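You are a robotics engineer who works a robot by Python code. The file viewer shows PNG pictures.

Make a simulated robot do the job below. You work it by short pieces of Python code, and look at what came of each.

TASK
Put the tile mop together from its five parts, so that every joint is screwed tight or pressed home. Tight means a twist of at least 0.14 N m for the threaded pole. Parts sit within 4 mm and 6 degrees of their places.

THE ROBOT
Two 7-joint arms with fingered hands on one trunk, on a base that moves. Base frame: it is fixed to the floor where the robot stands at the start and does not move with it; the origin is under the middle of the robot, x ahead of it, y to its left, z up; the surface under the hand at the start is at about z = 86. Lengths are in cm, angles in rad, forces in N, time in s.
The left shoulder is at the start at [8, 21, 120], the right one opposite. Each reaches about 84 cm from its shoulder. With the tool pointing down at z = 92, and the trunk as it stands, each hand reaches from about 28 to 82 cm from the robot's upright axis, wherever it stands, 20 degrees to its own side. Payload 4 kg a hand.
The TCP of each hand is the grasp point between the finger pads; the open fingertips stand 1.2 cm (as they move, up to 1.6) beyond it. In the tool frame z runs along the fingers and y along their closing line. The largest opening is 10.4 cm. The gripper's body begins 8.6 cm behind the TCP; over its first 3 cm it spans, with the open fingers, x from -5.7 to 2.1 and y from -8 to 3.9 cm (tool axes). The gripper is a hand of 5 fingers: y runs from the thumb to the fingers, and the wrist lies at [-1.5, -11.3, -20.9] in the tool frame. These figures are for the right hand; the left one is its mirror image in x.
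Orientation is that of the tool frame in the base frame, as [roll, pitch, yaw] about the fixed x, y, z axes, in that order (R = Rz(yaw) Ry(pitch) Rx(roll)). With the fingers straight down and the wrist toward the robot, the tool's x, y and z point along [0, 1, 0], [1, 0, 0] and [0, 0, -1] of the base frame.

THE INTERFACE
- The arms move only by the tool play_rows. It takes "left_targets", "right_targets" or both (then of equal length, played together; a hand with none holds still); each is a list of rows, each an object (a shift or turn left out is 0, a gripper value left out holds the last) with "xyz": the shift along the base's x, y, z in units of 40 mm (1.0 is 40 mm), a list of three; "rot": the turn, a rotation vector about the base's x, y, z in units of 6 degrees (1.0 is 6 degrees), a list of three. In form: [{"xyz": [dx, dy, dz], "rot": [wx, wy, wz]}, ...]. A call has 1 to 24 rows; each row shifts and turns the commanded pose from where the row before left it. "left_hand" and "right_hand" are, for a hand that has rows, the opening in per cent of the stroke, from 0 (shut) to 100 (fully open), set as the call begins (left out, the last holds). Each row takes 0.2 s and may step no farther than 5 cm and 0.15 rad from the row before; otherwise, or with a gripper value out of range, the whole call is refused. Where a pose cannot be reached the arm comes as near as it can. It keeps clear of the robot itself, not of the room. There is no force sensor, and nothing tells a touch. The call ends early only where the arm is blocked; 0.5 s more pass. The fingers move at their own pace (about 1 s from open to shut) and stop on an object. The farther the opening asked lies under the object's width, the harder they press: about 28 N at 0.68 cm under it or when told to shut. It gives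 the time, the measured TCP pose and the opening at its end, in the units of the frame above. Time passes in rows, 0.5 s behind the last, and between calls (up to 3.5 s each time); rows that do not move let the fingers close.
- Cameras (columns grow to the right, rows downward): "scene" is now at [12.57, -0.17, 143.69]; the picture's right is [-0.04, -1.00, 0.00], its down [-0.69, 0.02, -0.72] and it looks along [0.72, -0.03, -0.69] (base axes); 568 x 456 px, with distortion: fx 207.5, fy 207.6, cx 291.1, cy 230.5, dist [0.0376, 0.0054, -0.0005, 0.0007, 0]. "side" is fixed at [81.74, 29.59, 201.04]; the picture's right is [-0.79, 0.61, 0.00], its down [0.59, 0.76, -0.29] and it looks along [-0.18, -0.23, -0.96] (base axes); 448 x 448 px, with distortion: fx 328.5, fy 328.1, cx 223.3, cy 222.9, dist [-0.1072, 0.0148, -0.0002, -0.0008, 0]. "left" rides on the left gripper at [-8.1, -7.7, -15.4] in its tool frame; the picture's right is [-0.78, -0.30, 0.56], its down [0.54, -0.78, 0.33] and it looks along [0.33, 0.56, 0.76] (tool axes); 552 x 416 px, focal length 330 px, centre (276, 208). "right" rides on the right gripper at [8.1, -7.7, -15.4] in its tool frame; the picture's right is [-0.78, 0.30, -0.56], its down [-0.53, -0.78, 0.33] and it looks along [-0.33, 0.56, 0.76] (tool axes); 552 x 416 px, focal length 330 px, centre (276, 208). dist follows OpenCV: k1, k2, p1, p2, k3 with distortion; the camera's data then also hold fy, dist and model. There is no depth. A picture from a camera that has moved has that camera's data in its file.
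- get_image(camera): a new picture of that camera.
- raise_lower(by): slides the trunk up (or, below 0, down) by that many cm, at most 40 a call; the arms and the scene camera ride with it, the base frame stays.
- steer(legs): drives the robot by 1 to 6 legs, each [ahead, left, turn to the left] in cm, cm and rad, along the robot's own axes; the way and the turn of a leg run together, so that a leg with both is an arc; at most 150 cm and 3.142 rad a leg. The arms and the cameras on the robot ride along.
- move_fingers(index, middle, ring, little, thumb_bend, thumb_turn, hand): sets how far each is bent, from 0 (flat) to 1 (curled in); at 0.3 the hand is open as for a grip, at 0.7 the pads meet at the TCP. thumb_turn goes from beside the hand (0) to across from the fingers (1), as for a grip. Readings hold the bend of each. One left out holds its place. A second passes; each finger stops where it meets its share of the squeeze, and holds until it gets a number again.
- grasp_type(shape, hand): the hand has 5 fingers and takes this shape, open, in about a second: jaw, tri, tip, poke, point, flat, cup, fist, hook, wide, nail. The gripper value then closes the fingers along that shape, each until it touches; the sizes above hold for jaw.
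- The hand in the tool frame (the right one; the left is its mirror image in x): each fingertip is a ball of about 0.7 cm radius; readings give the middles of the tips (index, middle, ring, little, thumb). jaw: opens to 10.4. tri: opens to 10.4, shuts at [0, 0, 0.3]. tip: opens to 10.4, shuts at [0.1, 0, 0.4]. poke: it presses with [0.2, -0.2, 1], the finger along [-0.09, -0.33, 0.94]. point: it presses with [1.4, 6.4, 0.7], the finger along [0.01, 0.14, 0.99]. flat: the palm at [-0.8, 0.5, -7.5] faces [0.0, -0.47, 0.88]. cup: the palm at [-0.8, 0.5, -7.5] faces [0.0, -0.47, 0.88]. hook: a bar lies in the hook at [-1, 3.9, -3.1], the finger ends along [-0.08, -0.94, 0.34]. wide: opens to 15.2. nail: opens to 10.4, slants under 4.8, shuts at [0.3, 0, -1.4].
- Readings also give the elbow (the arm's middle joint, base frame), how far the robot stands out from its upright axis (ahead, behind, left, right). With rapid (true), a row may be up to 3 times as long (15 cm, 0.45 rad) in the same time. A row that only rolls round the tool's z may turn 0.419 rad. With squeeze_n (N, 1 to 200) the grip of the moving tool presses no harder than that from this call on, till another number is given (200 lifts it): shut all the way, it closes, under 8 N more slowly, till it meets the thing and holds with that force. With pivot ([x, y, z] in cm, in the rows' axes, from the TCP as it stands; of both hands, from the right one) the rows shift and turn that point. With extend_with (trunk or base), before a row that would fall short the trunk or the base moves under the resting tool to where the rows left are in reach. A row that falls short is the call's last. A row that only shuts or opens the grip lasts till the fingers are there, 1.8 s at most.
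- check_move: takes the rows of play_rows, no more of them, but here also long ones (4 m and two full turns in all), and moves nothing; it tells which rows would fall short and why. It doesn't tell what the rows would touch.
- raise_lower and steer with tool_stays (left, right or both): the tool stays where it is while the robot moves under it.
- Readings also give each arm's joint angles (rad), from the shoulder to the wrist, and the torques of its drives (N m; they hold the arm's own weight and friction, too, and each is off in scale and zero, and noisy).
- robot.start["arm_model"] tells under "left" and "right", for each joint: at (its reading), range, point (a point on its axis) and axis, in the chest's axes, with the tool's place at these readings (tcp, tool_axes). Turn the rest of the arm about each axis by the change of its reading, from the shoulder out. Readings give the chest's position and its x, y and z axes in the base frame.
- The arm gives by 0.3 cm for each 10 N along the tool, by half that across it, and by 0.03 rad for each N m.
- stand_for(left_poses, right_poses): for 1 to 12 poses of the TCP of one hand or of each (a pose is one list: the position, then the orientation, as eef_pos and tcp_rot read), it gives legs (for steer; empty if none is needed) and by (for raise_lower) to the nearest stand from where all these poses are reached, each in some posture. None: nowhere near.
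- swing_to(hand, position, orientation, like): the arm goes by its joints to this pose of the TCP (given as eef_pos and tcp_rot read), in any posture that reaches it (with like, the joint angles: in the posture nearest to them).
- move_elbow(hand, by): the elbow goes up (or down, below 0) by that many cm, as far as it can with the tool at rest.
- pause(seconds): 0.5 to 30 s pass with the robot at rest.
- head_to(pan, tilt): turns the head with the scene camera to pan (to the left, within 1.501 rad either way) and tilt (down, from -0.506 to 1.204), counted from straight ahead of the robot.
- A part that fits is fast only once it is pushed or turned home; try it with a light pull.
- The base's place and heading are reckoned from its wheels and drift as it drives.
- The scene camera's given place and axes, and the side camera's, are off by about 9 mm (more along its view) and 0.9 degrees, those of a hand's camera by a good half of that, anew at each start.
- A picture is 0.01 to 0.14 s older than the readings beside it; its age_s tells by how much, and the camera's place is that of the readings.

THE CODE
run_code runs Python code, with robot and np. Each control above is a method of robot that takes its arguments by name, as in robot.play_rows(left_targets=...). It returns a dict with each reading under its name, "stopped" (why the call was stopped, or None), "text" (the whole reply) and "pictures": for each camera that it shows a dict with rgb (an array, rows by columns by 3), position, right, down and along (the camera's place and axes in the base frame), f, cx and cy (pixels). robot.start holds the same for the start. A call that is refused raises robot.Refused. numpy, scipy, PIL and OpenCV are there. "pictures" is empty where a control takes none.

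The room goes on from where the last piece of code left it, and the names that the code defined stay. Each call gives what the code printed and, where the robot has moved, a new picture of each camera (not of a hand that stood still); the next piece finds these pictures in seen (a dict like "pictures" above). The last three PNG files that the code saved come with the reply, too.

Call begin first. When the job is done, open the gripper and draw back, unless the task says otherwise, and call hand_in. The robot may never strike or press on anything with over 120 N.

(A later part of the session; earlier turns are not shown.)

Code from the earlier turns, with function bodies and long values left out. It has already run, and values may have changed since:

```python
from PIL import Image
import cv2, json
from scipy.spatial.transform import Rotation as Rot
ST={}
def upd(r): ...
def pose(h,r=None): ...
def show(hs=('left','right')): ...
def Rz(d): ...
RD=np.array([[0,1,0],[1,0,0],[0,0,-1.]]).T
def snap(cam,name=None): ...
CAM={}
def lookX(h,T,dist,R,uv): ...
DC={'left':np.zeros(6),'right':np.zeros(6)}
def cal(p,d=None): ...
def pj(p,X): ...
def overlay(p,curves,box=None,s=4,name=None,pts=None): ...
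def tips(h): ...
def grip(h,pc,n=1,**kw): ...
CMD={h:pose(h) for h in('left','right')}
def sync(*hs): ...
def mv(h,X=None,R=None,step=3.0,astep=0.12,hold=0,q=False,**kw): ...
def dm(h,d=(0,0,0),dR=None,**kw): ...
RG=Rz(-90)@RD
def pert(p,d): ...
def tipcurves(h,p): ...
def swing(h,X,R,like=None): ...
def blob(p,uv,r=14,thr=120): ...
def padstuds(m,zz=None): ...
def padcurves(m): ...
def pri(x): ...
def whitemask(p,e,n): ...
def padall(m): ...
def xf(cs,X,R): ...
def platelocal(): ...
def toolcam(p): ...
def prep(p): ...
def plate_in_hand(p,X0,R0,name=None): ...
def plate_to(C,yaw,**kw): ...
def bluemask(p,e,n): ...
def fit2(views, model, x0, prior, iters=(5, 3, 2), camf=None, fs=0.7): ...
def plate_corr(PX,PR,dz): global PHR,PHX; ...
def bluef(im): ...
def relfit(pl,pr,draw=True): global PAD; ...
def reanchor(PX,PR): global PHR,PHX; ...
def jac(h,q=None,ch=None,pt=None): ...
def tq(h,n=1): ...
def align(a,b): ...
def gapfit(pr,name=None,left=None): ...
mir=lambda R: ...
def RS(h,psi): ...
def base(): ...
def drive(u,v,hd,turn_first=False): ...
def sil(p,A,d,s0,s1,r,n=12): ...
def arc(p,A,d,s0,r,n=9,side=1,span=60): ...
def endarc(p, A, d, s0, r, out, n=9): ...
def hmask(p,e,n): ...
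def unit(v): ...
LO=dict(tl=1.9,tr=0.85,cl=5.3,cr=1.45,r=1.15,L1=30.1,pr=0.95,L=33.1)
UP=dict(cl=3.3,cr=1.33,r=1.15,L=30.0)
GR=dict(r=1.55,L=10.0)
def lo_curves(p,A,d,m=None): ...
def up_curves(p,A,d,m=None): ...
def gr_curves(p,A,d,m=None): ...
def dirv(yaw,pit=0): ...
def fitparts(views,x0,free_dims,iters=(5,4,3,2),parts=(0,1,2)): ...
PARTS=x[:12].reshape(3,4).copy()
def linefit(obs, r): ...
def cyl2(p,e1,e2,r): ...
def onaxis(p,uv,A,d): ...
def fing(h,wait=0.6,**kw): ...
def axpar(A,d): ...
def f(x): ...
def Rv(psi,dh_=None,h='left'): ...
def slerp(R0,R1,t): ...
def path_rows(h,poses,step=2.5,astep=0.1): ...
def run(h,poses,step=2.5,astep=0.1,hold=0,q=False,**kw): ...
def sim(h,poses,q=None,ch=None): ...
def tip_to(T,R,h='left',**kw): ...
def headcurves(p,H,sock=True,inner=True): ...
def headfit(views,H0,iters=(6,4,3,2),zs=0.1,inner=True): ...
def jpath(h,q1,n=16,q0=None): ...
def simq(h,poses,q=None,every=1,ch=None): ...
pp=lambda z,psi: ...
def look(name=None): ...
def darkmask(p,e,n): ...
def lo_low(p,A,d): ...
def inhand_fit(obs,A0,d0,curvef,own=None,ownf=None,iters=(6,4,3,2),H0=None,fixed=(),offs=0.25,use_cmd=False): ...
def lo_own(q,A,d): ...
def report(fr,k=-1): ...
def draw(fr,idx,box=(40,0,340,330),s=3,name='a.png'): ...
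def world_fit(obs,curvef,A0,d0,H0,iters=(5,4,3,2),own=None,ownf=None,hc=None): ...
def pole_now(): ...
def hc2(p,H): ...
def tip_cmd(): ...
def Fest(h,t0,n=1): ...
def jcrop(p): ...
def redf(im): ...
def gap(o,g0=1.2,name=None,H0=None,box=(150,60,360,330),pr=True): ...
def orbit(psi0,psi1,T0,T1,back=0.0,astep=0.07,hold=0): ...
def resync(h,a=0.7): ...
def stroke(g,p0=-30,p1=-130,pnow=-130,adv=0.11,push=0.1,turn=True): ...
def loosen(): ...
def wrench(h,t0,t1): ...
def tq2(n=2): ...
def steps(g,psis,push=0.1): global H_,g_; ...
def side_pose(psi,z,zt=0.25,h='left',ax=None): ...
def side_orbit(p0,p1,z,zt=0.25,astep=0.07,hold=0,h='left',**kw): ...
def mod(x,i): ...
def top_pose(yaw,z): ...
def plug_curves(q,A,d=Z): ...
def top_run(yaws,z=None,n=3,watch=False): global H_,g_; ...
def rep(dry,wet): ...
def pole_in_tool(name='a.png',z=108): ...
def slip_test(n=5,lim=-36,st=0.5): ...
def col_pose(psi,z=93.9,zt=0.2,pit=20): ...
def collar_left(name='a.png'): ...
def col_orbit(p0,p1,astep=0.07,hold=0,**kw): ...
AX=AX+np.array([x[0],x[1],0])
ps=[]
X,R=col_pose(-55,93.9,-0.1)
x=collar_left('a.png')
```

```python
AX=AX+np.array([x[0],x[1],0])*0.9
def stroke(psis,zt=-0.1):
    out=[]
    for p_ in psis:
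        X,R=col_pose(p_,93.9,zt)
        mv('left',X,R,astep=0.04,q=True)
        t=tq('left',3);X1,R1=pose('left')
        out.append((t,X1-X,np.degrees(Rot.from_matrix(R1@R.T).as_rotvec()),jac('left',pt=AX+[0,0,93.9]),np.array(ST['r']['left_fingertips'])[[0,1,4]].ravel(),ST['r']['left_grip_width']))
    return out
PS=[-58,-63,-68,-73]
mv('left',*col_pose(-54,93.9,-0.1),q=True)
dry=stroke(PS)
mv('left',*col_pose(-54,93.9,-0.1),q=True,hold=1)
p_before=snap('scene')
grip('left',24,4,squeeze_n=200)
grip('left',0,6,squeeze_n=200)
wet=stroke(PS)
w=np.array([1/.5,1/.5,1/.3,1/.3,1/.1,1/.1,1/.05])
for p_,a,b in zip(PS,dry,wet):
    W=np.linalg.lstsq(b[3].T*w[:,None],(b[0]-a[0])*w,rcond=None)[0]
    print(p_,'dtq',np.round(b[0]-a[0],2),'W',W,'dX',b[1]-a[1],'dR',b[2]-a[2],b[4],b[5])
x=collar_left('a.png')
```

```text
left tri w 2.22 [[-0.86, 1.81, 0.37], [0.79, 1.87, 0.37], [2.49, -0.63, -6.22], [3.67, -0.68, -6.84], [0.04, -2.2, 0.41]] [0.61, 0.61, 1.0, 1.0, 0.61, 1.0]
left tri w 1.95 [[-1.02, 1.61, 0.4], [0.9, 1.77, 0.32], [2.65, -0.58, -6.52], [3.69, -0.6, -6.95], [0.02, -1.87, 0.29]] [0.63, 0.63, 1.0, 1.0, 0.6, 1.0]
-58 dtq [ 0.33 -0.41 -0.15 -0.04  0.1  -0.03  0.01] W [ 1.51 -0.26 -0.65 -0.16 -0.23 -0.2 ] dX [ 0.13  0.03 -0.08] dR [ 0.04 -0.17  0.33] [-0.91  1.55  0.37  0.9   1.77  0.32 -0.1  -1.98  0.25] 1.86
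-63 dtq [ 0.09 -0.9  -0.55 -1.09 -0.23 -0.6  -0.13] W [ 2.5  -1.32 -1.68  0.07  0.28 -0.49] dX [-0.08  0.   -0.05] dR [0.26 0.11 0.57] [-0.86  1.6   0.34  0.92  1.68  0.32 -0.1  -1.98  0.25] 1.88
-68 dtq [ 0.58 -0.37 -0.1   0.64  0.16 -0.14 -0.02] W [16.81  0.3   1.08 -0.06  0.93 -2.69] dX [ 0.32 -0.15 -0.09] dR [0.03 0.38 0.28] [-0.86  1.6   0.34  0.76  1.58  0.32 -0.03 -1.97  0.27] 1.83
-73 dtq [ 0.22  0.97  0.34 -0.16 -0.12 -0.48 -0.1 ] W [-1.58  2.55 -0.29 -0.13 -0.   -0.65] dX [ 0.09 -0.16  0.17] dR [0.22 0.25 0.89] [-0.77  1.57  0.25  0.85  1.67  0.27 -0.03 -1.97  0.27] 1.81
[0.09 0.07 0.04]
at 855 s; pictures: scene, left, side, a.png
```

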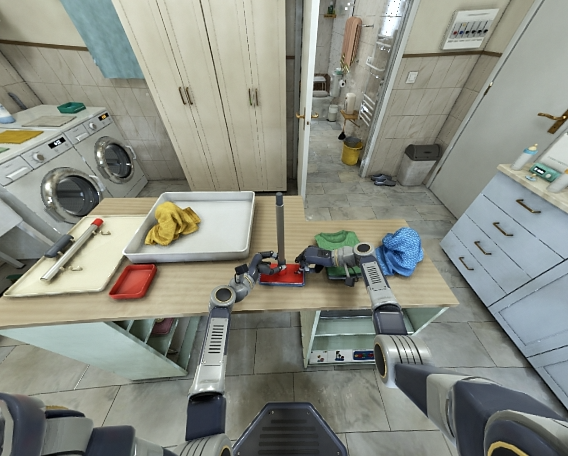

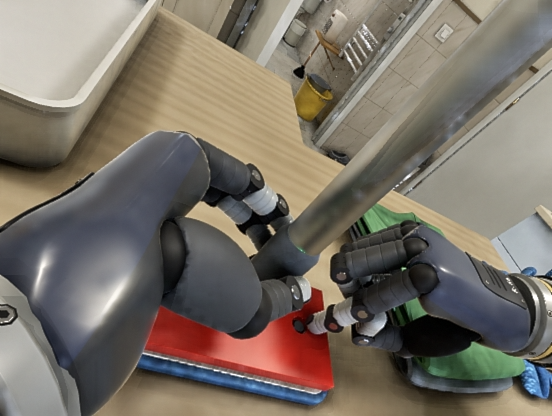

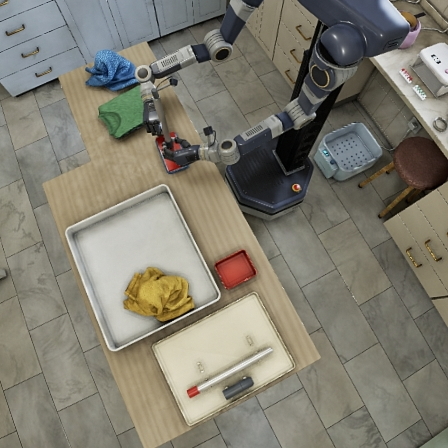

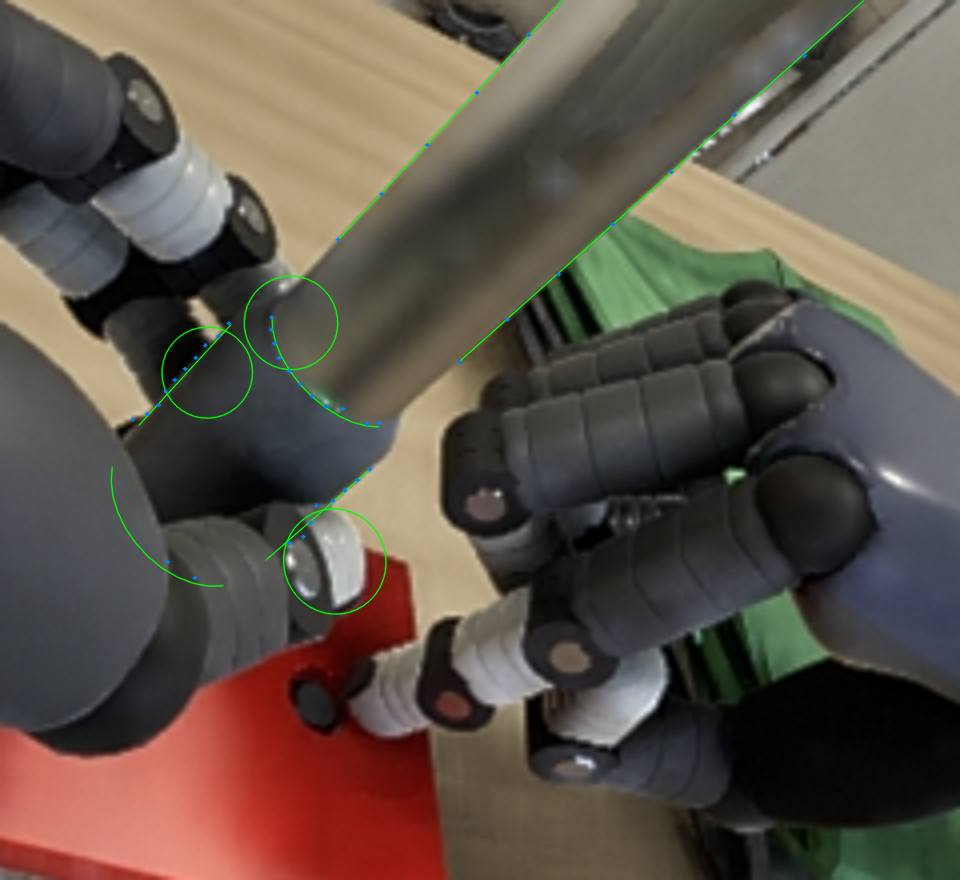

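```python
wet2=stroke([-77,-81])
tA=tq('left',6);XA,RA=pose('left');JA=jac('left',pt=AX+[0,0,93.9])
grip('left',55,5)
tB=tq('left',6);XB,RB=pose('left')
for b in wet2: print(b[1],b[2],b[4],b[5])
print('dtq',tA-tB,'W',np.linalg.lstsq(JA.T*w[:,None],(tA-tB)*w,rcond=None)[0],'dX',XA-XB,'dR',np.degrees(Rot.from_matrix(RA@RB.T).as_rotvec()))
x=collar_left('a.png')
```

```text
left tri w 5.76 [[-0.94, 3.66, 0.4], [0.9, 3.64, 0.45], [2.44, -0.69, -5.5], [3.74, -0.77, -6.22], [-0.03, -3.7, 0.26]] [0.48, 0.48, 0.95, 0.96, 0.48, 1.0]
[ 0.04 -0.01  0.22] [-0.18  0.17  3.8 ] [-0.83  1.55  0.29  0.85  1.67  0.27  0.01 -1.86  0.29] 1.85
[ 0.04  0.02 -0.01] [-0.03  0.31  7.36] [-0.85  1.64  0.43  0.85  1.67  0.27  0.01 -1.86  0.29] 1.86
dtq [-2.14  0.94 -0.6  -1.78 -0.73 -1.71 -0.23] W [-8.66 -0.97 -1.84  0.07  0.02 -0.08] dX [ 0.31 -0.12  0.11] dR [0.09 0.11 0.93]
[-0.15  0.09 -0.02]
at 866 s; pictures: scene, right, left, side, a.png
```

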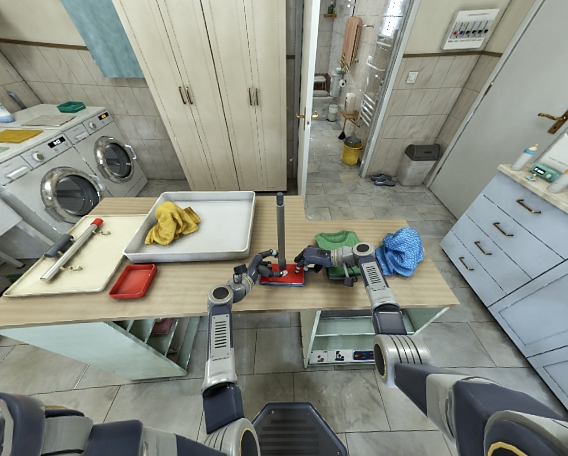

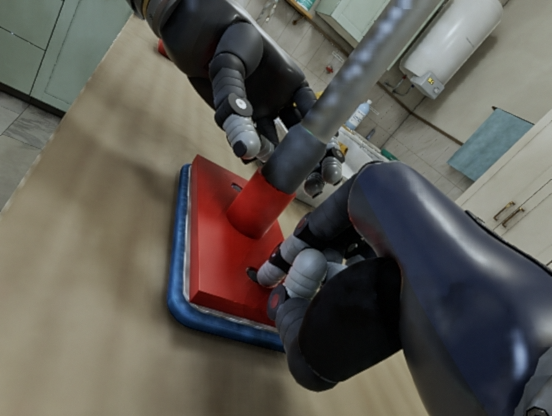

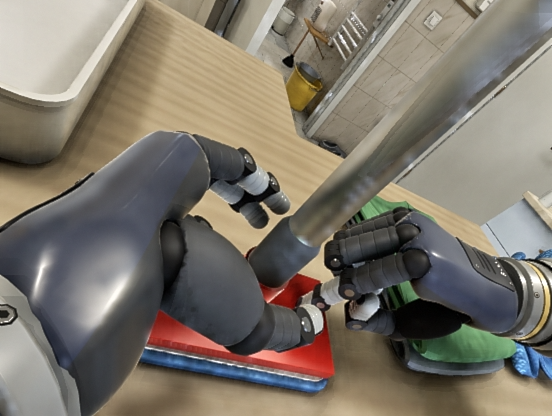

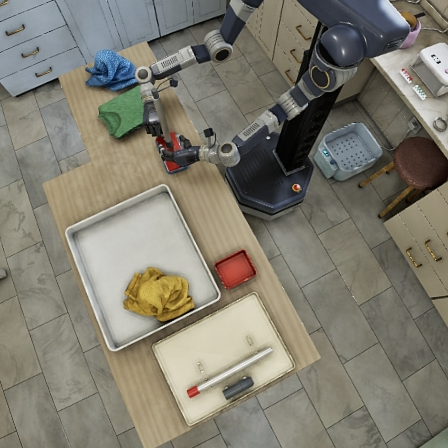

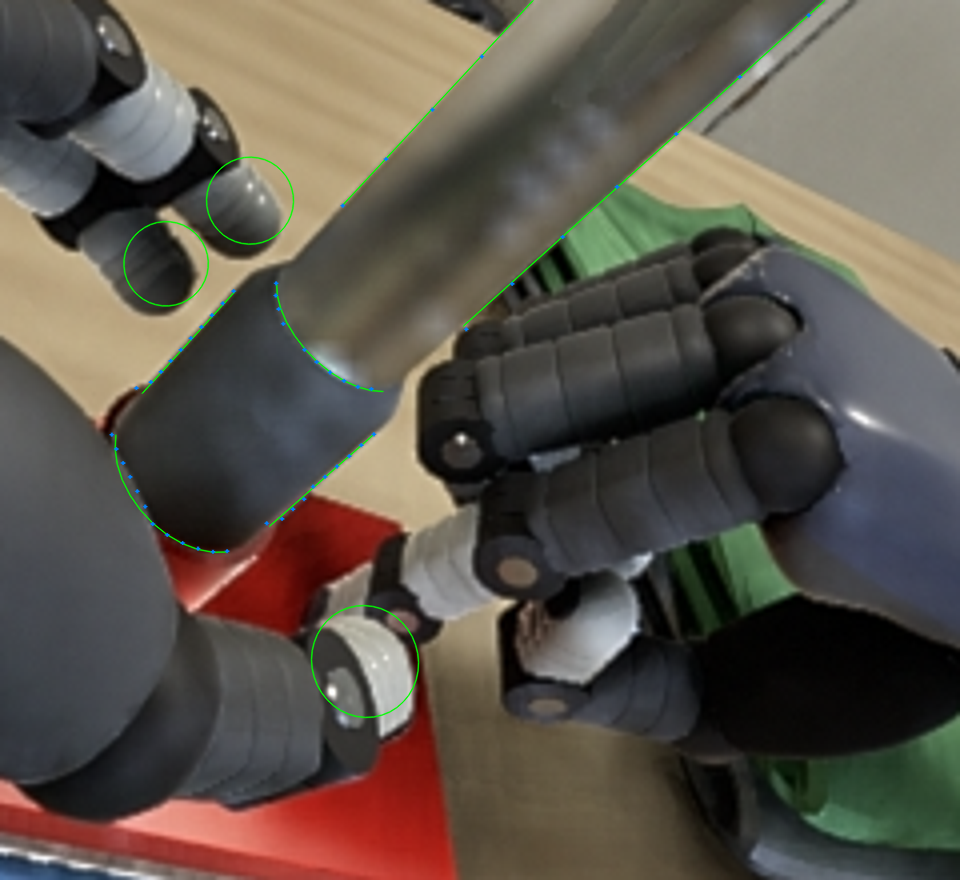

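```python
show()
for h in('left','right'):
    X,R=pose(h);print(h,X-CMD[h][0],np.degrees(Rot.from_matrix(R@CMD[h][1].T).as_rotvec()))
print(ST['r']['text'][:1500])
print(robot.start['arm_model']['left'].keys() if isinstance(robot.start['arm_model']['left'],dict) else '')
print([j['range'] for j in robot.start['arm_model']['left']['joints']] if 'joints' in robot.start['arm_model']['left'] else robot.start['arm_model']['left'])
```

```text
left pos [ 63.37 -18.98  93.65] x [-0.1   0.33 -0.94] y [ 0.96  0.26 -0.01] z [ 0.25 -0.91 -0.34] w 5.76 
   q [1.855, -0.353, -1.538, 1.436, 0.96, -0.871, -0.152] tq [0.53, -4.3, -1.98, 5.54, 0.99, -0.02, -0.07] elb [ 18.29 -10.81 101.87] bend [0.48, 0.48, 0.95, 0.96, 0.48, 1.0]
right pos [ 64.02 -24.95  88.77] x [-0.97  0.22  0.07] y [0.23 0.81 0.54] z [ 0.06  0.54 -0.84] w 0.03 
   q [0.112, 0.597, -0.099, 0.782, 1.297, -1.37, -1.625] tq [1.64, 4.5, -0.86, -0.27, -2.55, 0.32, -0.26] elb [ 31.81 -44.13 104.02] bend [0.71, 0.93, 0.95, 0.96, 1.0, 1.0]
t 866.5 chest [  9.09 -20.81 129.91] hd -0.015999999999999986
left [-0.24  0.03 -0.22] [-0.13  0.49  6.31]
right [0.22 0.35 0.96] [ 0.92 -0.8  -0.06]
t: 866.5
left_eef_pos: [58.49, -30.9, 93.65]
left_tcp_rot: [-3.116, 1.222, 1.667]
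left_grip_width: 5.76
left_shape: tri
left_bend: [0.48, 0.48, 0.95, 0.96, 0.48, 1.0]
left_fingertips: [[-0.94, 3.66, 0.4], [0.9, 3.64, 0.45], [2.44, -0.69, -5.5], [3.74, -0.77, -6.22], [-0.03, -3.7, 0.26]]
left_joint angles: [1.855, -0.353, -1.538, 1.436, 0.96, -0.871, -0.152]
left_joint torques: [0.53, -4.3, -1.98, 5.54, 0.99, -0.02, -0.07]
left_elbow: [15.85, -14.15, 101.87]
right_eef_pos: [57.97, -36.88, 88.77]
right_tcp_rot: [2.575, -0.075, 2.719]
right_grip_width: 0.03
right_shape: poke
right_bend: [0.71, 0.93, 0.95, 0.96, 1.0, 1.0]
right_fingertips: [[0.13, 0.34, 0.33], [-0.89, -0.39, -4.68], [-2.52, -0.69, -5.47], [-3.7, -0.82, -6.09], [0.6, -0.27, -4.09]]
right_joint angles: [0.112, 0.597, -0.099, 0.782, 1.297, -1.37, -1.625]
right_joint torques: [1.64, 4.5, -0.86, -0.27, -2.55, 0.32, -0.26]
right_elbow: [22.66, -49.46, 104.02]
trunk travel left (down, up): [-67.5, 16.5]
robot x, y, heading: [4.89, -22.41, -0.211]
stands out: [61.2, 27.0, 29.1, 29.1]
chest position: [4.88, -22.18, 129.91]
chest axes: [[0.9776, -0.2103, -0.001], [0.2103, 0.9776, -0.0005], [0.001, 0.0003, 1.0]]
head pan, tilt: [-0.002, 0.798]
dict_keys(['at', 'range', 'point', 'axis', 'slides', 'tcp', 'tool_axes'])
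{'at': [0.66008, 1.25262, -0.46059, 1.64235, 0.73025, -2.01533, 0.24696], 'range': [[-1.8675, 1.8675], [-1.15192, 2.16421], [-2.56563, 2.56563], [0.03491, 2.56563], [-2.86234, 2.86234], [-2.00713, 2.00713], [-3.00197, 3.00197]], 'point': [[7.65, 20.86, 7.05], [7.67, 20.86, 0.05], [14.43, 26.11, -2.74], [29.22, 38.71, -10.95], [31.84, 35.44, -2.09], [40.75, 30.93, 15.7], [44.99, 30.93, 10.13]], 'axis': [[-0.0028, -0.0011, 1.0], [0.6131, -0.79, 0.0008], [-0.7512, -0.5827, 0.3102], [0.4405, -0.7925, -0.4218], [-0.4366, 0.2214, -0.872], [-0.195, -0.9695, -0.1485], [-0.6052, -0.0002, 0.7961]], 'slides': [False, False, False, False, False, False, False], 'tcp': [52.19, 29.43, -5.17], 'tool_axes': [[0.0005, 1.0, 0.0006], [1.0, -0.0005, 0.0042], [0.0042, 0.0006, -1.0]]}
at 866 s; pictures: none, as the robot has not moved
```

```python
resync('left',1.0)
X,R=CMD['left']
mv('left',X-R[:,2]*5.0+[0,0,0.5],R,step=1.0)
dm('right',[0,0,1.2],step=0.4,hold=1)
resync('right',1.0)
dm('right',[0,-1.0,2.5],step=0.8,hold=1)
dm('right',[0,-4.0,4],step=1.5,hold=1)
X,R=CMD['left']
mv('left',X+[-1,7,5],R,step=1.5)
show()
```

```text
left cmd [ 62.14 -14.44  95.86] err [-0.08 -0.14 -0.05] [-0.03  0.09  0.02]
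right cmd [ 63.8  -25.29  89.01] err [0.02 0.15 0.16] [ 0.01 -0.17  0.02]
right cmd [ 63.82 -26.14  91.67] err [-0.13  0.06 -0.17] [0. 0. 0.]
right cmd [ 63.82 -30.14  95.67] err [-0.16 -0.02 -0.27] [0. 0. 0.]
left cmd [ 61.14  -7.44 100.86] err [ 0.61 -5.19 -3.8 ] [-0.01 -0.39  0.39]
left pos [ 61.75 -12.63  97.06] x [-0.09  0.33 -0.94] y [ 0.96  0.27 -0.  ] z [ 0.25 -0.91 -0.34] w 5.76 
   q [1.792, -0.119, -1.525, 1.595, 1.086, -0.911, 0.033] tq [0.84, -1.83, -1.26, 5.94, 0.99, 0.31, 0.02] elb [ 15.95  -4.08 100.32] bend [0.48, 0.48, 0.95, 0.96, 0.48, 1.0]
right pos [ 63.64 -30.12  95.4 ] x [-0.97  0.22  0.08] y [0.23 0.82 0.52] z [ 0.05  0.52 -0.85] w 0.03 
   q [0.223, 0.607, -0.091, 1.002, 1.248, -1.553, -1.44] tq [-0.02, 12.25, 0.59, 4.71, 1.06, 0.12, -0.03] elb [ 31.47 -45.88 104.1 ] bend [0.71, 0.93, 0.95, 0.96, 1.0, 1.0]
t 874.5 chest [  9.32 -21.01 130.01] hd -0.015999999999999986
at 875 s; pictures: scene, right, left, side
```

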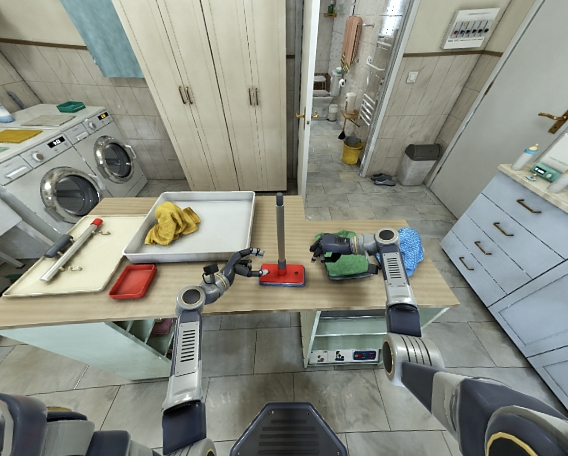

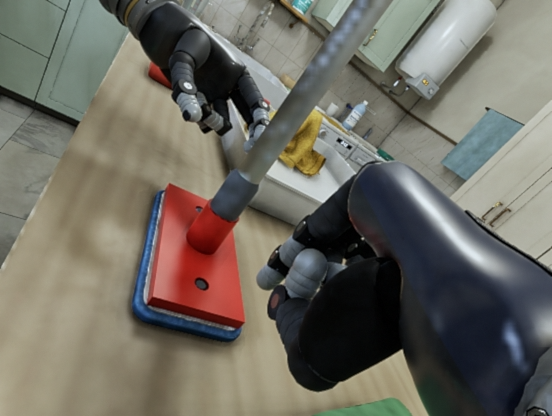

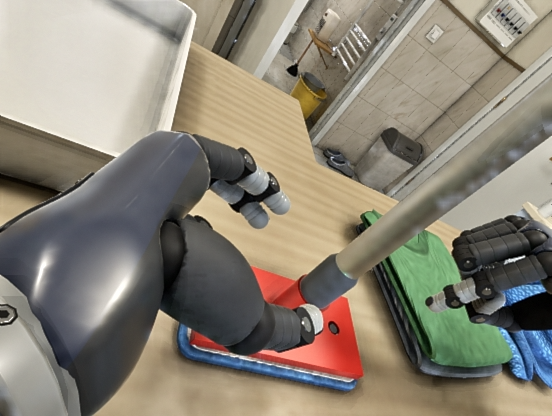

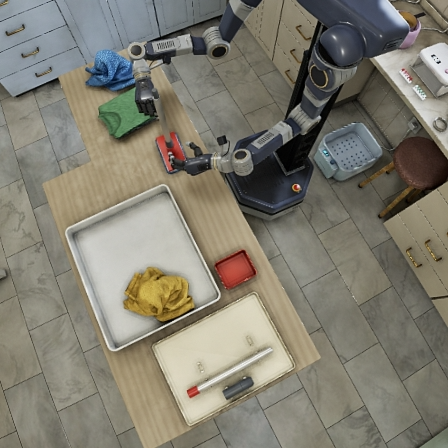

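```python
print(ST['r']['text'][:300])
sync()
X,R=CMD['left']
r=mv('left',X+[-2,6,5],Rz(15)@R,step=1.5,astep=0.06)
print(r['text'][:200])
show()
```

```text
t: 874.5
left_eef_pos: [58.13, -24.36, 97.06]
left_tcp_rot: [-3.135, 1.224, 1.656]
left_grip_width: 5.76
left_shape: tri
left_bend: [0.48, 0.48, 0.95, 0.96, 0.48, 1.0]
left_fingertips: [[-0.94, 3.66, 0.4], [0.9, 3.64, 0.45], [2.44, -0.69, -5.5], [3.74, -0.77, -6.22], [-0.03, -3.7, 0.26]]
left_joint 
left cmd [ 59.75  -6.63 102.06] err [-0.15 -0.11 -0.11] [ 0.01  0.42 -0.1 ]
t: 876.1
left_eef_pos: [57.16, -18.16, 101.95]
left_tcp_rot: [-3.117, 1.22, 1.933]
left_grip_width: 5.76
left_shape: tri
left_bend: [0.48, 0.48, 0.95, 0.96, 0.48, 1.0]
left_fingertips: [[-0.94, 3.66, 
left pos [ 59.6   -6.74 101.95] x [-0.18  0.29 -0.94] y [ 0.86  0.51 -0.01] z [ 0.48 -0.81 -0.34] w 5.76 
   q [1.508, -0.354, -0.997, 1.901, 0.846, -1.002, 0.136] tq [0.86, -0.5, -2.22, 5.26, 1.18, 0.24, -0.02] elb [ 14.82 -11.41 102.01] bend [0.48, 0.48, 0.95, 0.96, 0.48, 1.0]
right pos [ 63.65 -30.15  95.39] x [-0.97  0.22  0.08] y [0.23 0.82 0.52] z [ 0.05  0.52 -0.85] w 0.03 
   q [0.223, 0.607, -0.091, 1.002, 1.248, -1.553, -1.438] tq [-0.02, 12.34, 0.67, 4.71, 1.07, 0.12, -0.03] elb [ 31.61 -45.72 104.12] bend [0.71, 0.93, 0.95, 0.96, 1.0, 1.0]
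t 876.1 chest [  9.3  -21.05 129.98] hd -0.015999999999999986
at 876 s; pictures: scene, left, side
```

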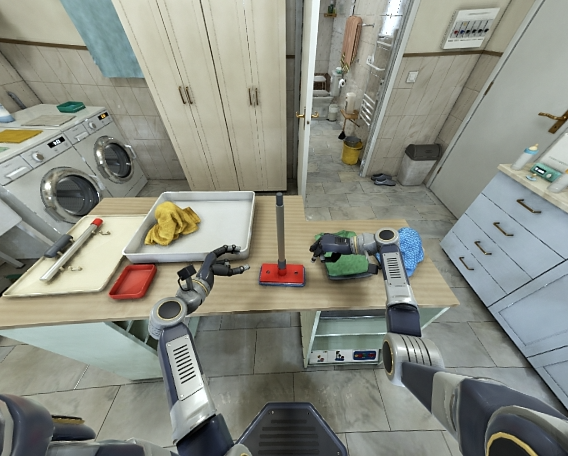

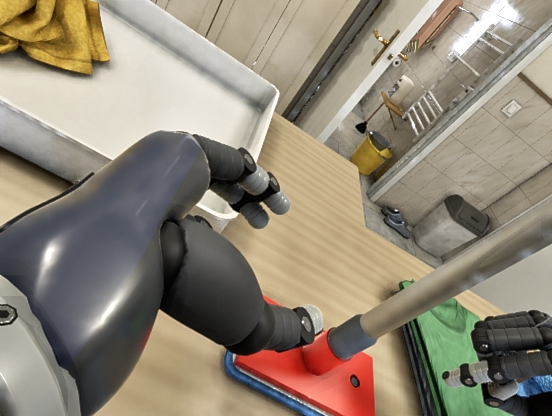

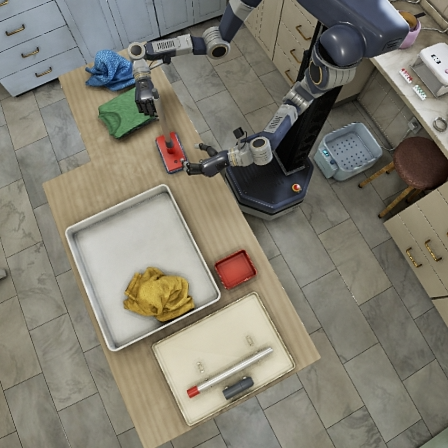

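```python
X,R=CMD['left']
mv('left',[56,6,114],Rz(20)@R,step=2.5,astep=0.08)
mv('right',[50,-36,110],None,step=2.5)
show()
```

```text
left cmd [ 56.   6. 114.] err [-0.12 -0.06  0.07] [-0.24  0.26 -0.22]
right cmd [ 50. -36. 110.] err [ 0.09 -0.07 -0.24] [0. 0. 0.]
left pos [ 55.91   5.89 114.02] x [-0.27  0.21 -0.94] y [ 0.64  0.77 -0.01] z [ 0.72 -0.6  -0.34] w 5.76 
   q [1.536, -0.12, -0.897, 2.288, 0.646, -1.136, 0.747] tq [0.38, 1.66, -0.7, 4.74, 0.78, 0.92, -0.03] elb [ 15.65  -4.73 100.51] bend [0.48, 0.48, 0.95, 0.96, 0.48, 1.0]
right pos [ 50.09 -36.07 109.76] x [-0.97  0.22  0.08] y [0.23 0.82 0.52] z [ 0.05  0.52 -0.85] w 0.03 
   q [0.515, 0.454, -0.117, 1.754, 1.429, -1.939, -0.927] tq [-0.03, 8.97, 0.64, 2.73, 0.89, 0.6, 0.0] elb [ 26.56 -48.1  102.33] bend [0.71, 0.93, 0.95, 0.96, 1.0, 1.0]
t 880.5 chest [  9.23 -20.96 130.08] hd -0.015999999999999986
at 881 s; pictures: scene, right, left, side
```

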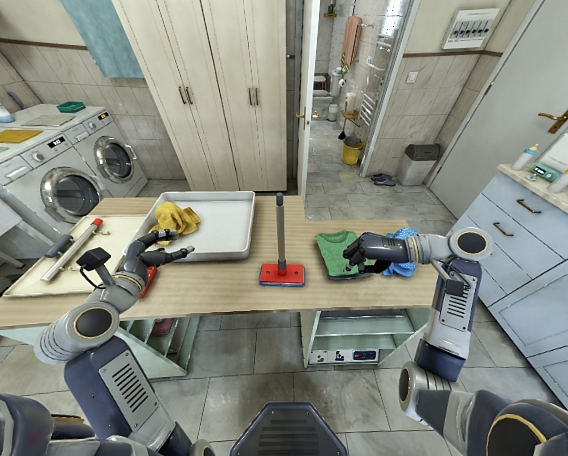

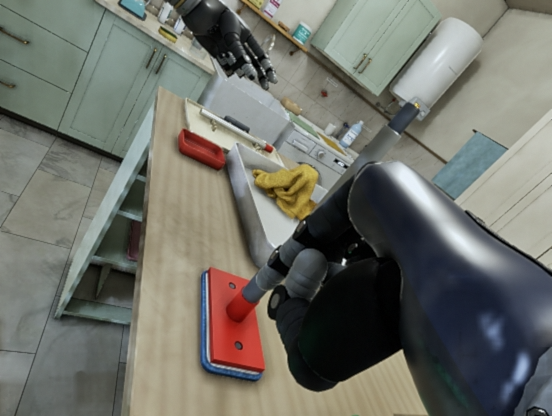

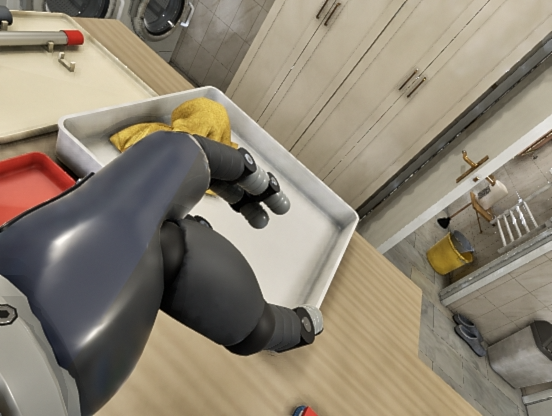

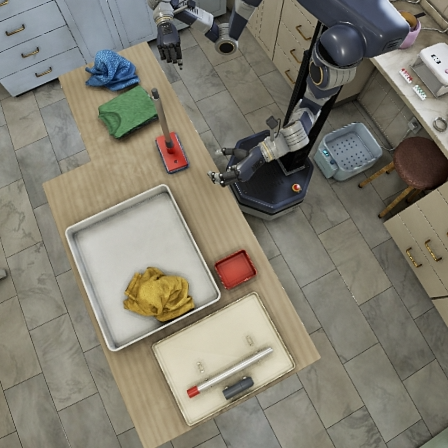

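```python
Rr=CMD['right'][1]
XL=np.array([56,8,116.])
c,Rcam=CAM['right'];d=Rr@Rcam@np.array([(200-276)/329.5,(130-208)/329.5,1]);d/=np.linalg.norm(d);print(d)
RL=Rz(-20)@RD;RL=align(RL[:,0],d)@RL
T=XL+RL@np.array([0,0,-3.])
Xr=lookX('right',T,27,Rr,(200,130));print(Xr,Xr+Rr@c)
sim('left',[(XL,RL)]);sim('right',[([46,-30,112],Rr),(Xr,Rr)])
```

```text
[ 0.21  0.92 -0.33]
[ 60.85  -3.31 117.74] [ 50.48 -15.91 127.66]
[ 56.   8. 116.] q [ 1.11  1.02 -0.73  1.73  1.29 -1.73  0.16] e 0.00 elb [ 27.4   22.5  113.25] wr [ 47.25  18.6  135.49]
[ 46 -30 112] q [ 0.43  0.36 -0.17  1.99  1.4  -1.85 -0.75] e 0.00 elb [ 24.28 -46.22 101.29] wr [ 43.76 -50.62 123.77]
[ 60.85  -3.31 117.74] q [-0.22  0.95 -0.36  1.27  1.11 -1.21 -0.57] e 0.00 elb [ 39.59 -38.3  111.17] wr [ 58.61 -23.93 129.51]
at 881 s; pictures: none, as the robot has not moved
```

```python
XL=np.array([44,14,118.])
T=XL+RL@np.array([0,0,-3.])
Xr=lookX('right',T,31,Rr,(200,130));print(Xr,Xr+Rr@c)
sim('left',[(XL,RL)]);sim('right',[([44,-30,116],Rr),(Xr,Rr)])
mv('left',XL,RL,step=2.5,astep=0.1)
upd(robot.grasp_type(shape='jaw',hand='left'))
run('right',[(np.array([44,-30,116.]),Rr),(Xr,Rr)],hold=1)
show()
```

```text
[ 47.99  -0.99 121.04] [ 37.62 -13.59 130.97]
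[ 44.  14. 118.] q [ 1.47  0.99 -0.62  1.9   1.54 -1.96  0.08] e 0.00 elb [ 18.98  23.87 112.22] wr [ 35.25  24.6  137.49]
[ 44 -30 116] q [ 0.43  0.44 -0.15  2.09  1.48 -1.89 -0.57] e 0.00 elb [ 26.42 -47.26 102.12] wr [ 41.76 -50.62 127.77]
[ 47.99  -0.99 121.04] q [-0.31  0.83 -0.43  1.73  0.87 -1.3  -0.16] e 0.00 elb [ 36.83 -36.92 108.52] wr [ 45.75 -21.61 132.81]
left cmd [ 44.  14. 118.] err [-0.27 -0.03  0.02] [0.12 0.55 0.  ]
right cmd [ 47.99  -0.99 121.04] err [ 0.1  -0.26  0.29] [-0.1   0.08  0.01]
left pos [ 43.74  13.99 118.01] x [ 0.21  0.92 -0.33] y [ 0.97 -0.23 -0.03] z [-0.1  -0.31 -0.94] w 10.32 
   q [1.574, 1.061, -0.745, 1.925, 1.632, -1.857, 0.096] tq [0.5, 9.89, 3.19, 0.49, 0.47, 0.74, 0.02] elb [ 16.16  25.22 114.  ] bend [0.31, 0.3, 0.3, 0.31, 0.33, 0.97]
right pos [ 48.09  -1.24 121.33] x [-0.97  0.22  0.08] y [0.23 0.82 0.52] z [ 0.05  0.52 -0.85] w 0.03 
   q [-0.229, 0.859, -0.522, 1.754, 0.916, -1.271, -0.113] tq [0.01, 11.42, 2.47, 2.39, 0.14, 1.22, -0.01] elb [ 38.14 -38.59 108.93] bend [0.71, 0.93, 0.95, 0.96, 1.0, 1.0]
t 890.2 chest [  9.24 -20.89 130.14] hd -0.015999999999999986
at 890 s; pictures: scene, right, left, side
```

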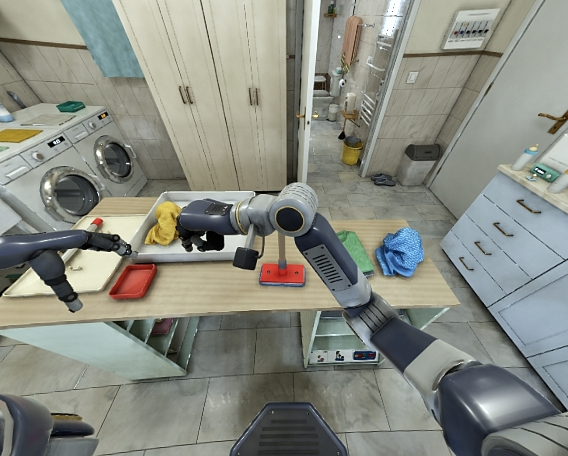

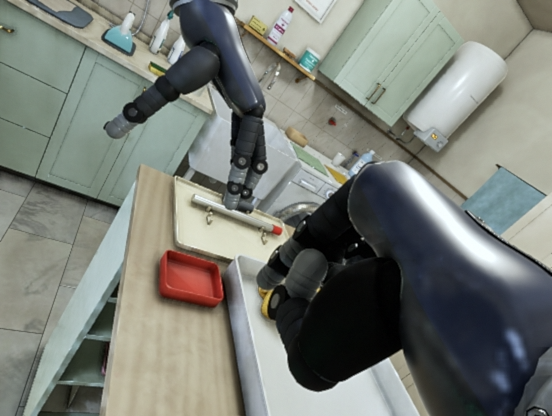

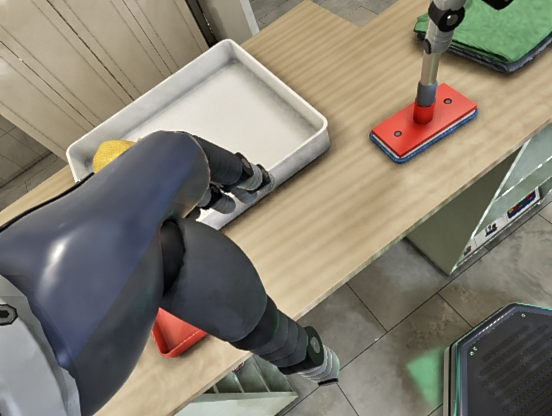

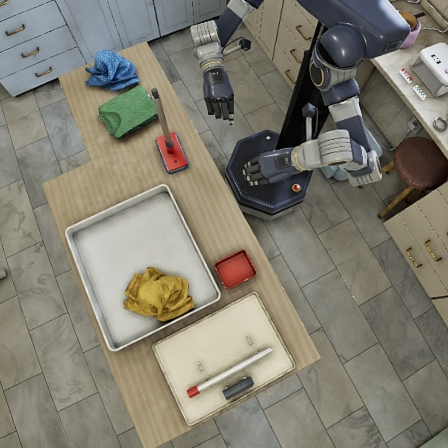

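```python
def profile(s=30,x=0):
    p=cal(look());X,R=pose('left')
    ys=np.arange(-8,8,1/s);zs=np.arange(-12,3,1/s);Y,Zz=np.meshgrid(ys,zs)
    P=X+np.stack([np.full(Y.size,x),Y.ravel(),Zz.ravel()],1)@R.T
    uv=pj(p,P).astype(np.float32)
    im=cv2.remap(p['rgb'],uv[:,0].reshape(Y.shape),uv[:,1].reshape(Y.shape),cv2.INTER_CUBIC)
    im=(255*(im/255.)**0.65).astype(np.uint8)
    for k in range(-8,9): 
        for j in range(-12,4): cv2.circle(im,(int((k+8)*s),int((j+12)*s)),3 if (k==0 or j==0) else 1,(255,0,0),-1)
    for t in ST['r']['left_fingertips']: cv2.circle(im,(int((t[1]+8)*s),int((t[2]+12)*s)),int(.7*s),(0,255,0),1)
    cv2.putText(im,str(ST['r']['left_bend']),(5,20),0,.5,(255,255,0),1)
    return im
PF=[]
for b,tb in [(.5,.5),(.58,.58),(.66,.66),(.74,.66),(.8,.6),(.88,.5)]:
    fing('left',1.0,index=b,middle=b,ring=b,little=b,thumb_bend=tb,thumb_turn=1.0)
    PF.append(profile())
Image.fromarray(np.vstack([np.hstack(PF[:3]),np.hstack(PF[3:])])).save('a.png')
```

```text
left fingers w 5.16 [[-0.62, 3.31, 0.36], [1.12, 3.39, 0.44], [2.84, 3.3, 0.01], [4.3, 3.67, -1.27], [-0.08, -3.4, 0.41]] [0.5, 0.5, 0.5, 0.5, 0.53, 1.0]
left fingers w 3.42 [[-0.61, 2.35, 0.37], [1.12, 2.4, 0.42], [2.83, 2.46, -0.01], [4.23, 2.68, -1.25], [0.03, -2.48, 0.27]] [0.57, 0.57, 0.57, 0.57, 0.56, 1.0]
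left fingers w 1.17 [[-0.59, 1.15, 0.41], [1.12, 1.25, 0.42], [2.8, 1.25, -0.07], [4.21, 1.48, -1.23], [0.0, -1.25, 0.31]] [0.66, 0.66, 0.66, 0.66, 0.66, 1.0]
left fingers w 0.01 [[-0.6, -0.26, -0.14], [1.02, -0.1, -0.33], [2.73, -0.2, -0.71], [3.92, 0.22, -1.69], [0.03, -1.44, 0.27]] [0.74, 0.74, 0.74, 0.74, 0.66, 1.0]
left fingers w 0.48 [[-0.56, -1.21, -1.39], [0.96, -1.05, -1.59], [2.51, -1.25, -1.94], [3.53, -0.93, -2.85], [0.07, -2.03, 0.39]] [0.8, 0.8, 0.8, 0.8, 0.62, 1.0]
left fingers w 2.57 [[-0.4, -1.68, -3.32], [0.96, -1.56, -3.56], [2.4, -1.69, -3.8], [3.35, -1.52, -4.36], [-0.09, -3.49, 0.34]] [0.88, 0.88, 0.88, 0.88, 0.42, 1.0]
at 902 s; pictures: scene, left, side, a.png
```

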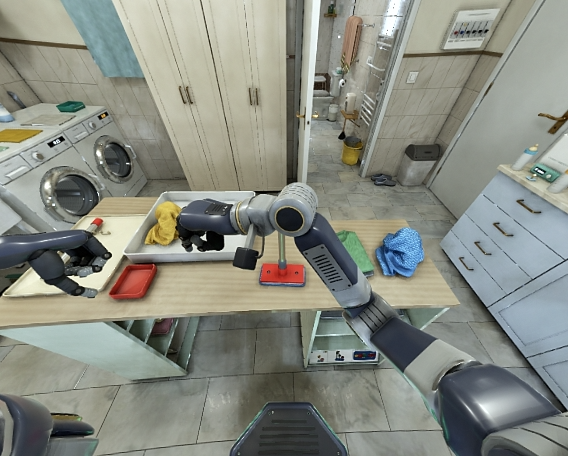

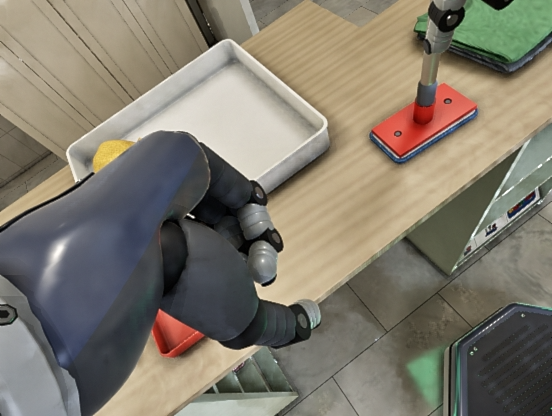

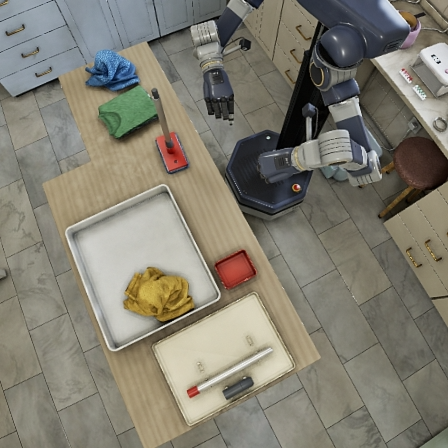

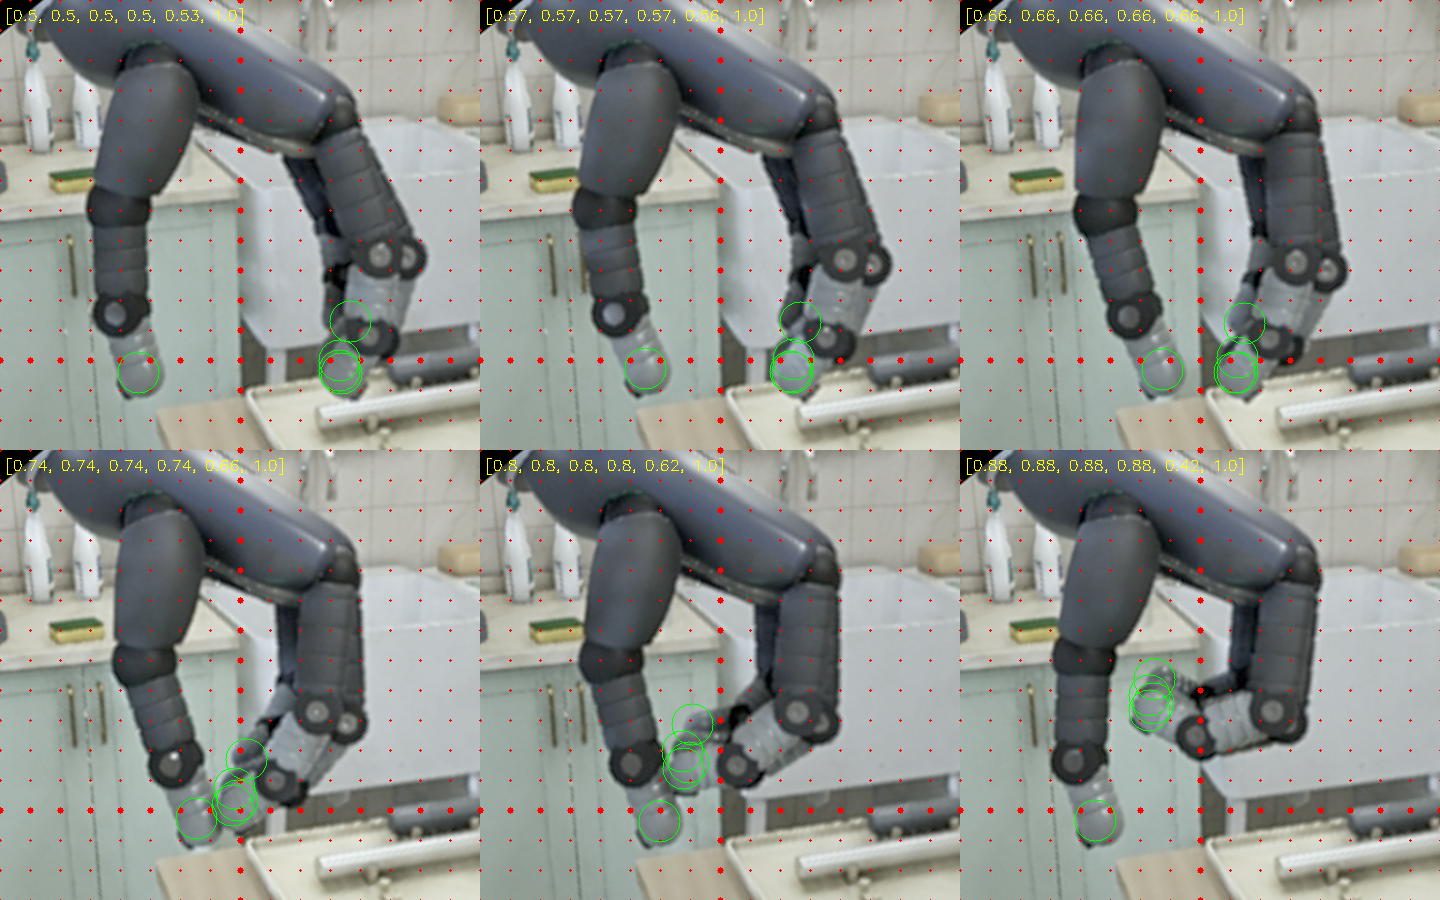

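```python
run('right',[(np.array([44,-20,120.]),Rr),(np.array([44,-30,118.]),Rr)])
fing('left',0,index=.55,middle=.55,ring=.55,little=.4,thumb_bend=.55,thumb_turn=1.0)
mv('left',[52,8,118],Rz(-57)@RD,step=2.5,astep=0.1)
show()
drive(13,42,-33)
upd(robot.head_to(pan=0.7,tilt=0.8))
show()
```

```text
right cmd [ 44. -30. 118.] err [ 0.17  0.01 -0.03] [0. 0. 0.]
left fingers w 2.61 [[-0.54, 1.23, -0.55], [1.07, 1.93, -0.11], [2.82, 1.61, -0.63], [3.82, 1.29, -2.07], [-0.02, -2.79, 0.31]] [0.72, 0.65, 0.69, 0.71, 0.58, 1.0]
left cmd [ 52.   8. 118.] err [-0.03 -0.4   0.06] [ 0.27  0.17 -0.11]
left pos [ 51.97   7.6  118.06] x [0.84 0.54 0.  ] y [ 0.54 -0.84 -0.01] z [-0.  0. -1.] w 3.91 
   q [1.21, 1.241, -0.871, 1.731, 1.67, -1.745, -0.511] tq [0.85, 10.51, 4.02, 0.72, 0.6, 0.59, 0.04] elb [ 26.67  26.69 119.13] bend [0.56, 0.55, 0.54, 0.43, 0.55, 1.0]
right pos [ 44.18 -30.   117.94] x [-0.97  0.22  0.08] y [0.23 0.82 0.52] z [ 0.05  0.52 -0.85] w 0.03 
   q [0.515, 0.525, -0.237, 2.096, 1.545, -1.855, -0.482] tq [0.1, 7.25, 0.8, 1.58, 0.55, 1.07, 0.02] elb [ 28.09 -49.34 103.01] bend [0.71, 0.93, 0.95, 0.96, 1.0, 1.0]
t 909.0 chest [  9.25 -20.9  129.99] hd -0.015999999999999986
base [ 12.7  42.  -32.5]
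left pos [ 64.37  44.09 118.02] x [ 1.    0.03 -0.  ] y [ 0.03 -1.   -0.  ] z [-0.  0. -1.] w 3.91 
   q [1.211, 1.241, -0.871, 1.731, 1.67, -1.745, -0.51] tq [0.15, 11.07, 3.89, 0.2, 0.56, 0.63, 0.05] elb [ 51.92  73.35 119.04] bend [0.56, 0.55, 0.54, 0.41, 0.55, 1.0]
right pos [ 38.13  15.89 117.93] x [-0.71  0.7   0.08] y [0.63 0.58 0.52] z [ 0.32  0.42 -0.85] w 0.03 
   q [0.515, 0.527, -0.237, 2.094, 1.545, -1.855, -0.482] tq [-0.01, 7.31, 0.76, 1.31, 0.51, 1.08, -0.01] elb [ 14.09   7.44 103.23] bend [0.71, 0.93, 0.95, 0.96, 1.0, 1.0]
t 915.6 chest [ 12.85  41.94 130.04] hd -0.5680000000000001
at 916 s; pictures: scene, right, left, side
```

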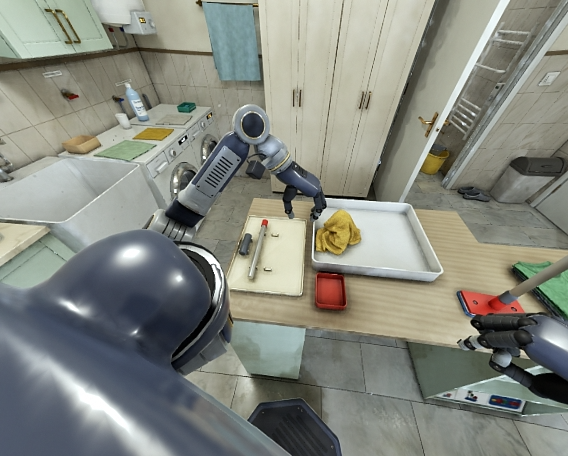

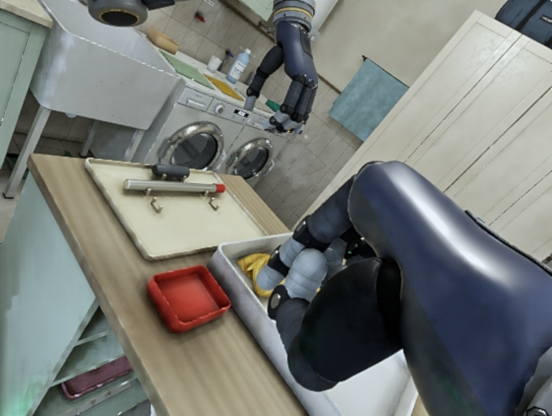

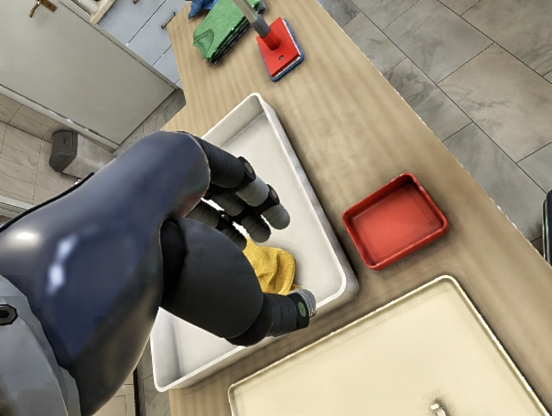

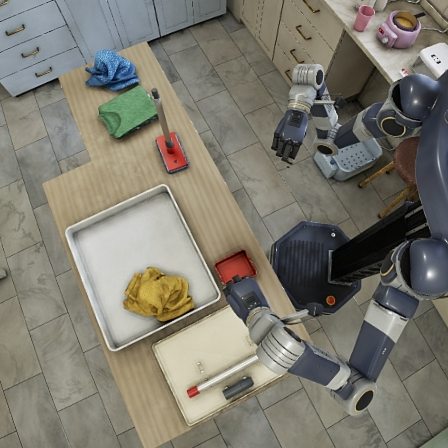

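```python
print(PARTS,UP,GR,LO,DC)
print(RG)
sim('left',[([72,70,106],RG),([77.5,63,96],RG),([77.5,63,88],RG)])
```

```text
[[94.42 55.74 88.41  1.02]
 [92.88 61.25 88.38  1.06]
 [82.74 66.5  88.87  1.02]] {'cl': 3.4, 'cr': 1.3, 'r': 1.1, 'L': 30.2} {'r': 1.55, 'L': 10.0} {'tl': 1.9, 'tr': 0.78, 'cl': 5.3, 'cr': 1.38, 'r': 1.1, 'L1': 30.1, 'pr': 0.89, 'L': 33.2} {'left': array([-0.36,  0.63, -0.52, -0.  , -0.01,  0.01]), 'right': array([-0.09, -0.51, -0.42,  0.  ,  0.01, -0.01])}
[[ 1.  0.  0.]
 [ 0. -1.  0.]
 [ 0.  0. -1.]]
[ 72  70 106] q [ 1.52  1.18 -0.95  1.03  1.57 -1.87 -1.52] e 0.00 elb [ 45.01  78.7  117.7 ] wr [ 73.5   81.35 126.92]
[77.5 63.  96. ] q [ 1.29  1.09 -1.01  0.8   1.49 -1.62 -1.61] e 0.00 elb [ 48.99  73.9  115.17] wr [ 79.    74.35 116.92]
[77.5 63.  88. ] q [ 1.21  1.01 -1.03  0.6   1.47 -1.5  -1.79] e 0.00 elb [ 49.37  71.83 113.34] wr [ 79.    74.35 108.92]
at 916 s; pictures: none, as the robot has not moved
```

```python
upd(robot.raise_lower(by=-10));sync()
V=[]
for X,R in [([84,58,103],RG),([73,56,100],RG),([78,66,102],Rz(-45)@RD),([84,63,99],Rz(-100)@RD),([78,60,97],RG)]:
    mv('left',X,R,hold=2,q=True);V.append(cal(prep(snap('left'))))
P0=PARTS.copy()
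ims=[overlay(p,up_curves(p,P0[1,:3],dirv(P0[1,3]))+gr_curves(p,P0[2,:3],dirv(P0[2,3])),None,1) for p in V]
Image.fromarray(np.vstack([np.hstack(ims[:3]),np.hstack(ims[3:]+[ims[0]*0])])).save('a.png')
```

```text
at 927 s; pictures: scene, right, left, side, a.png
```

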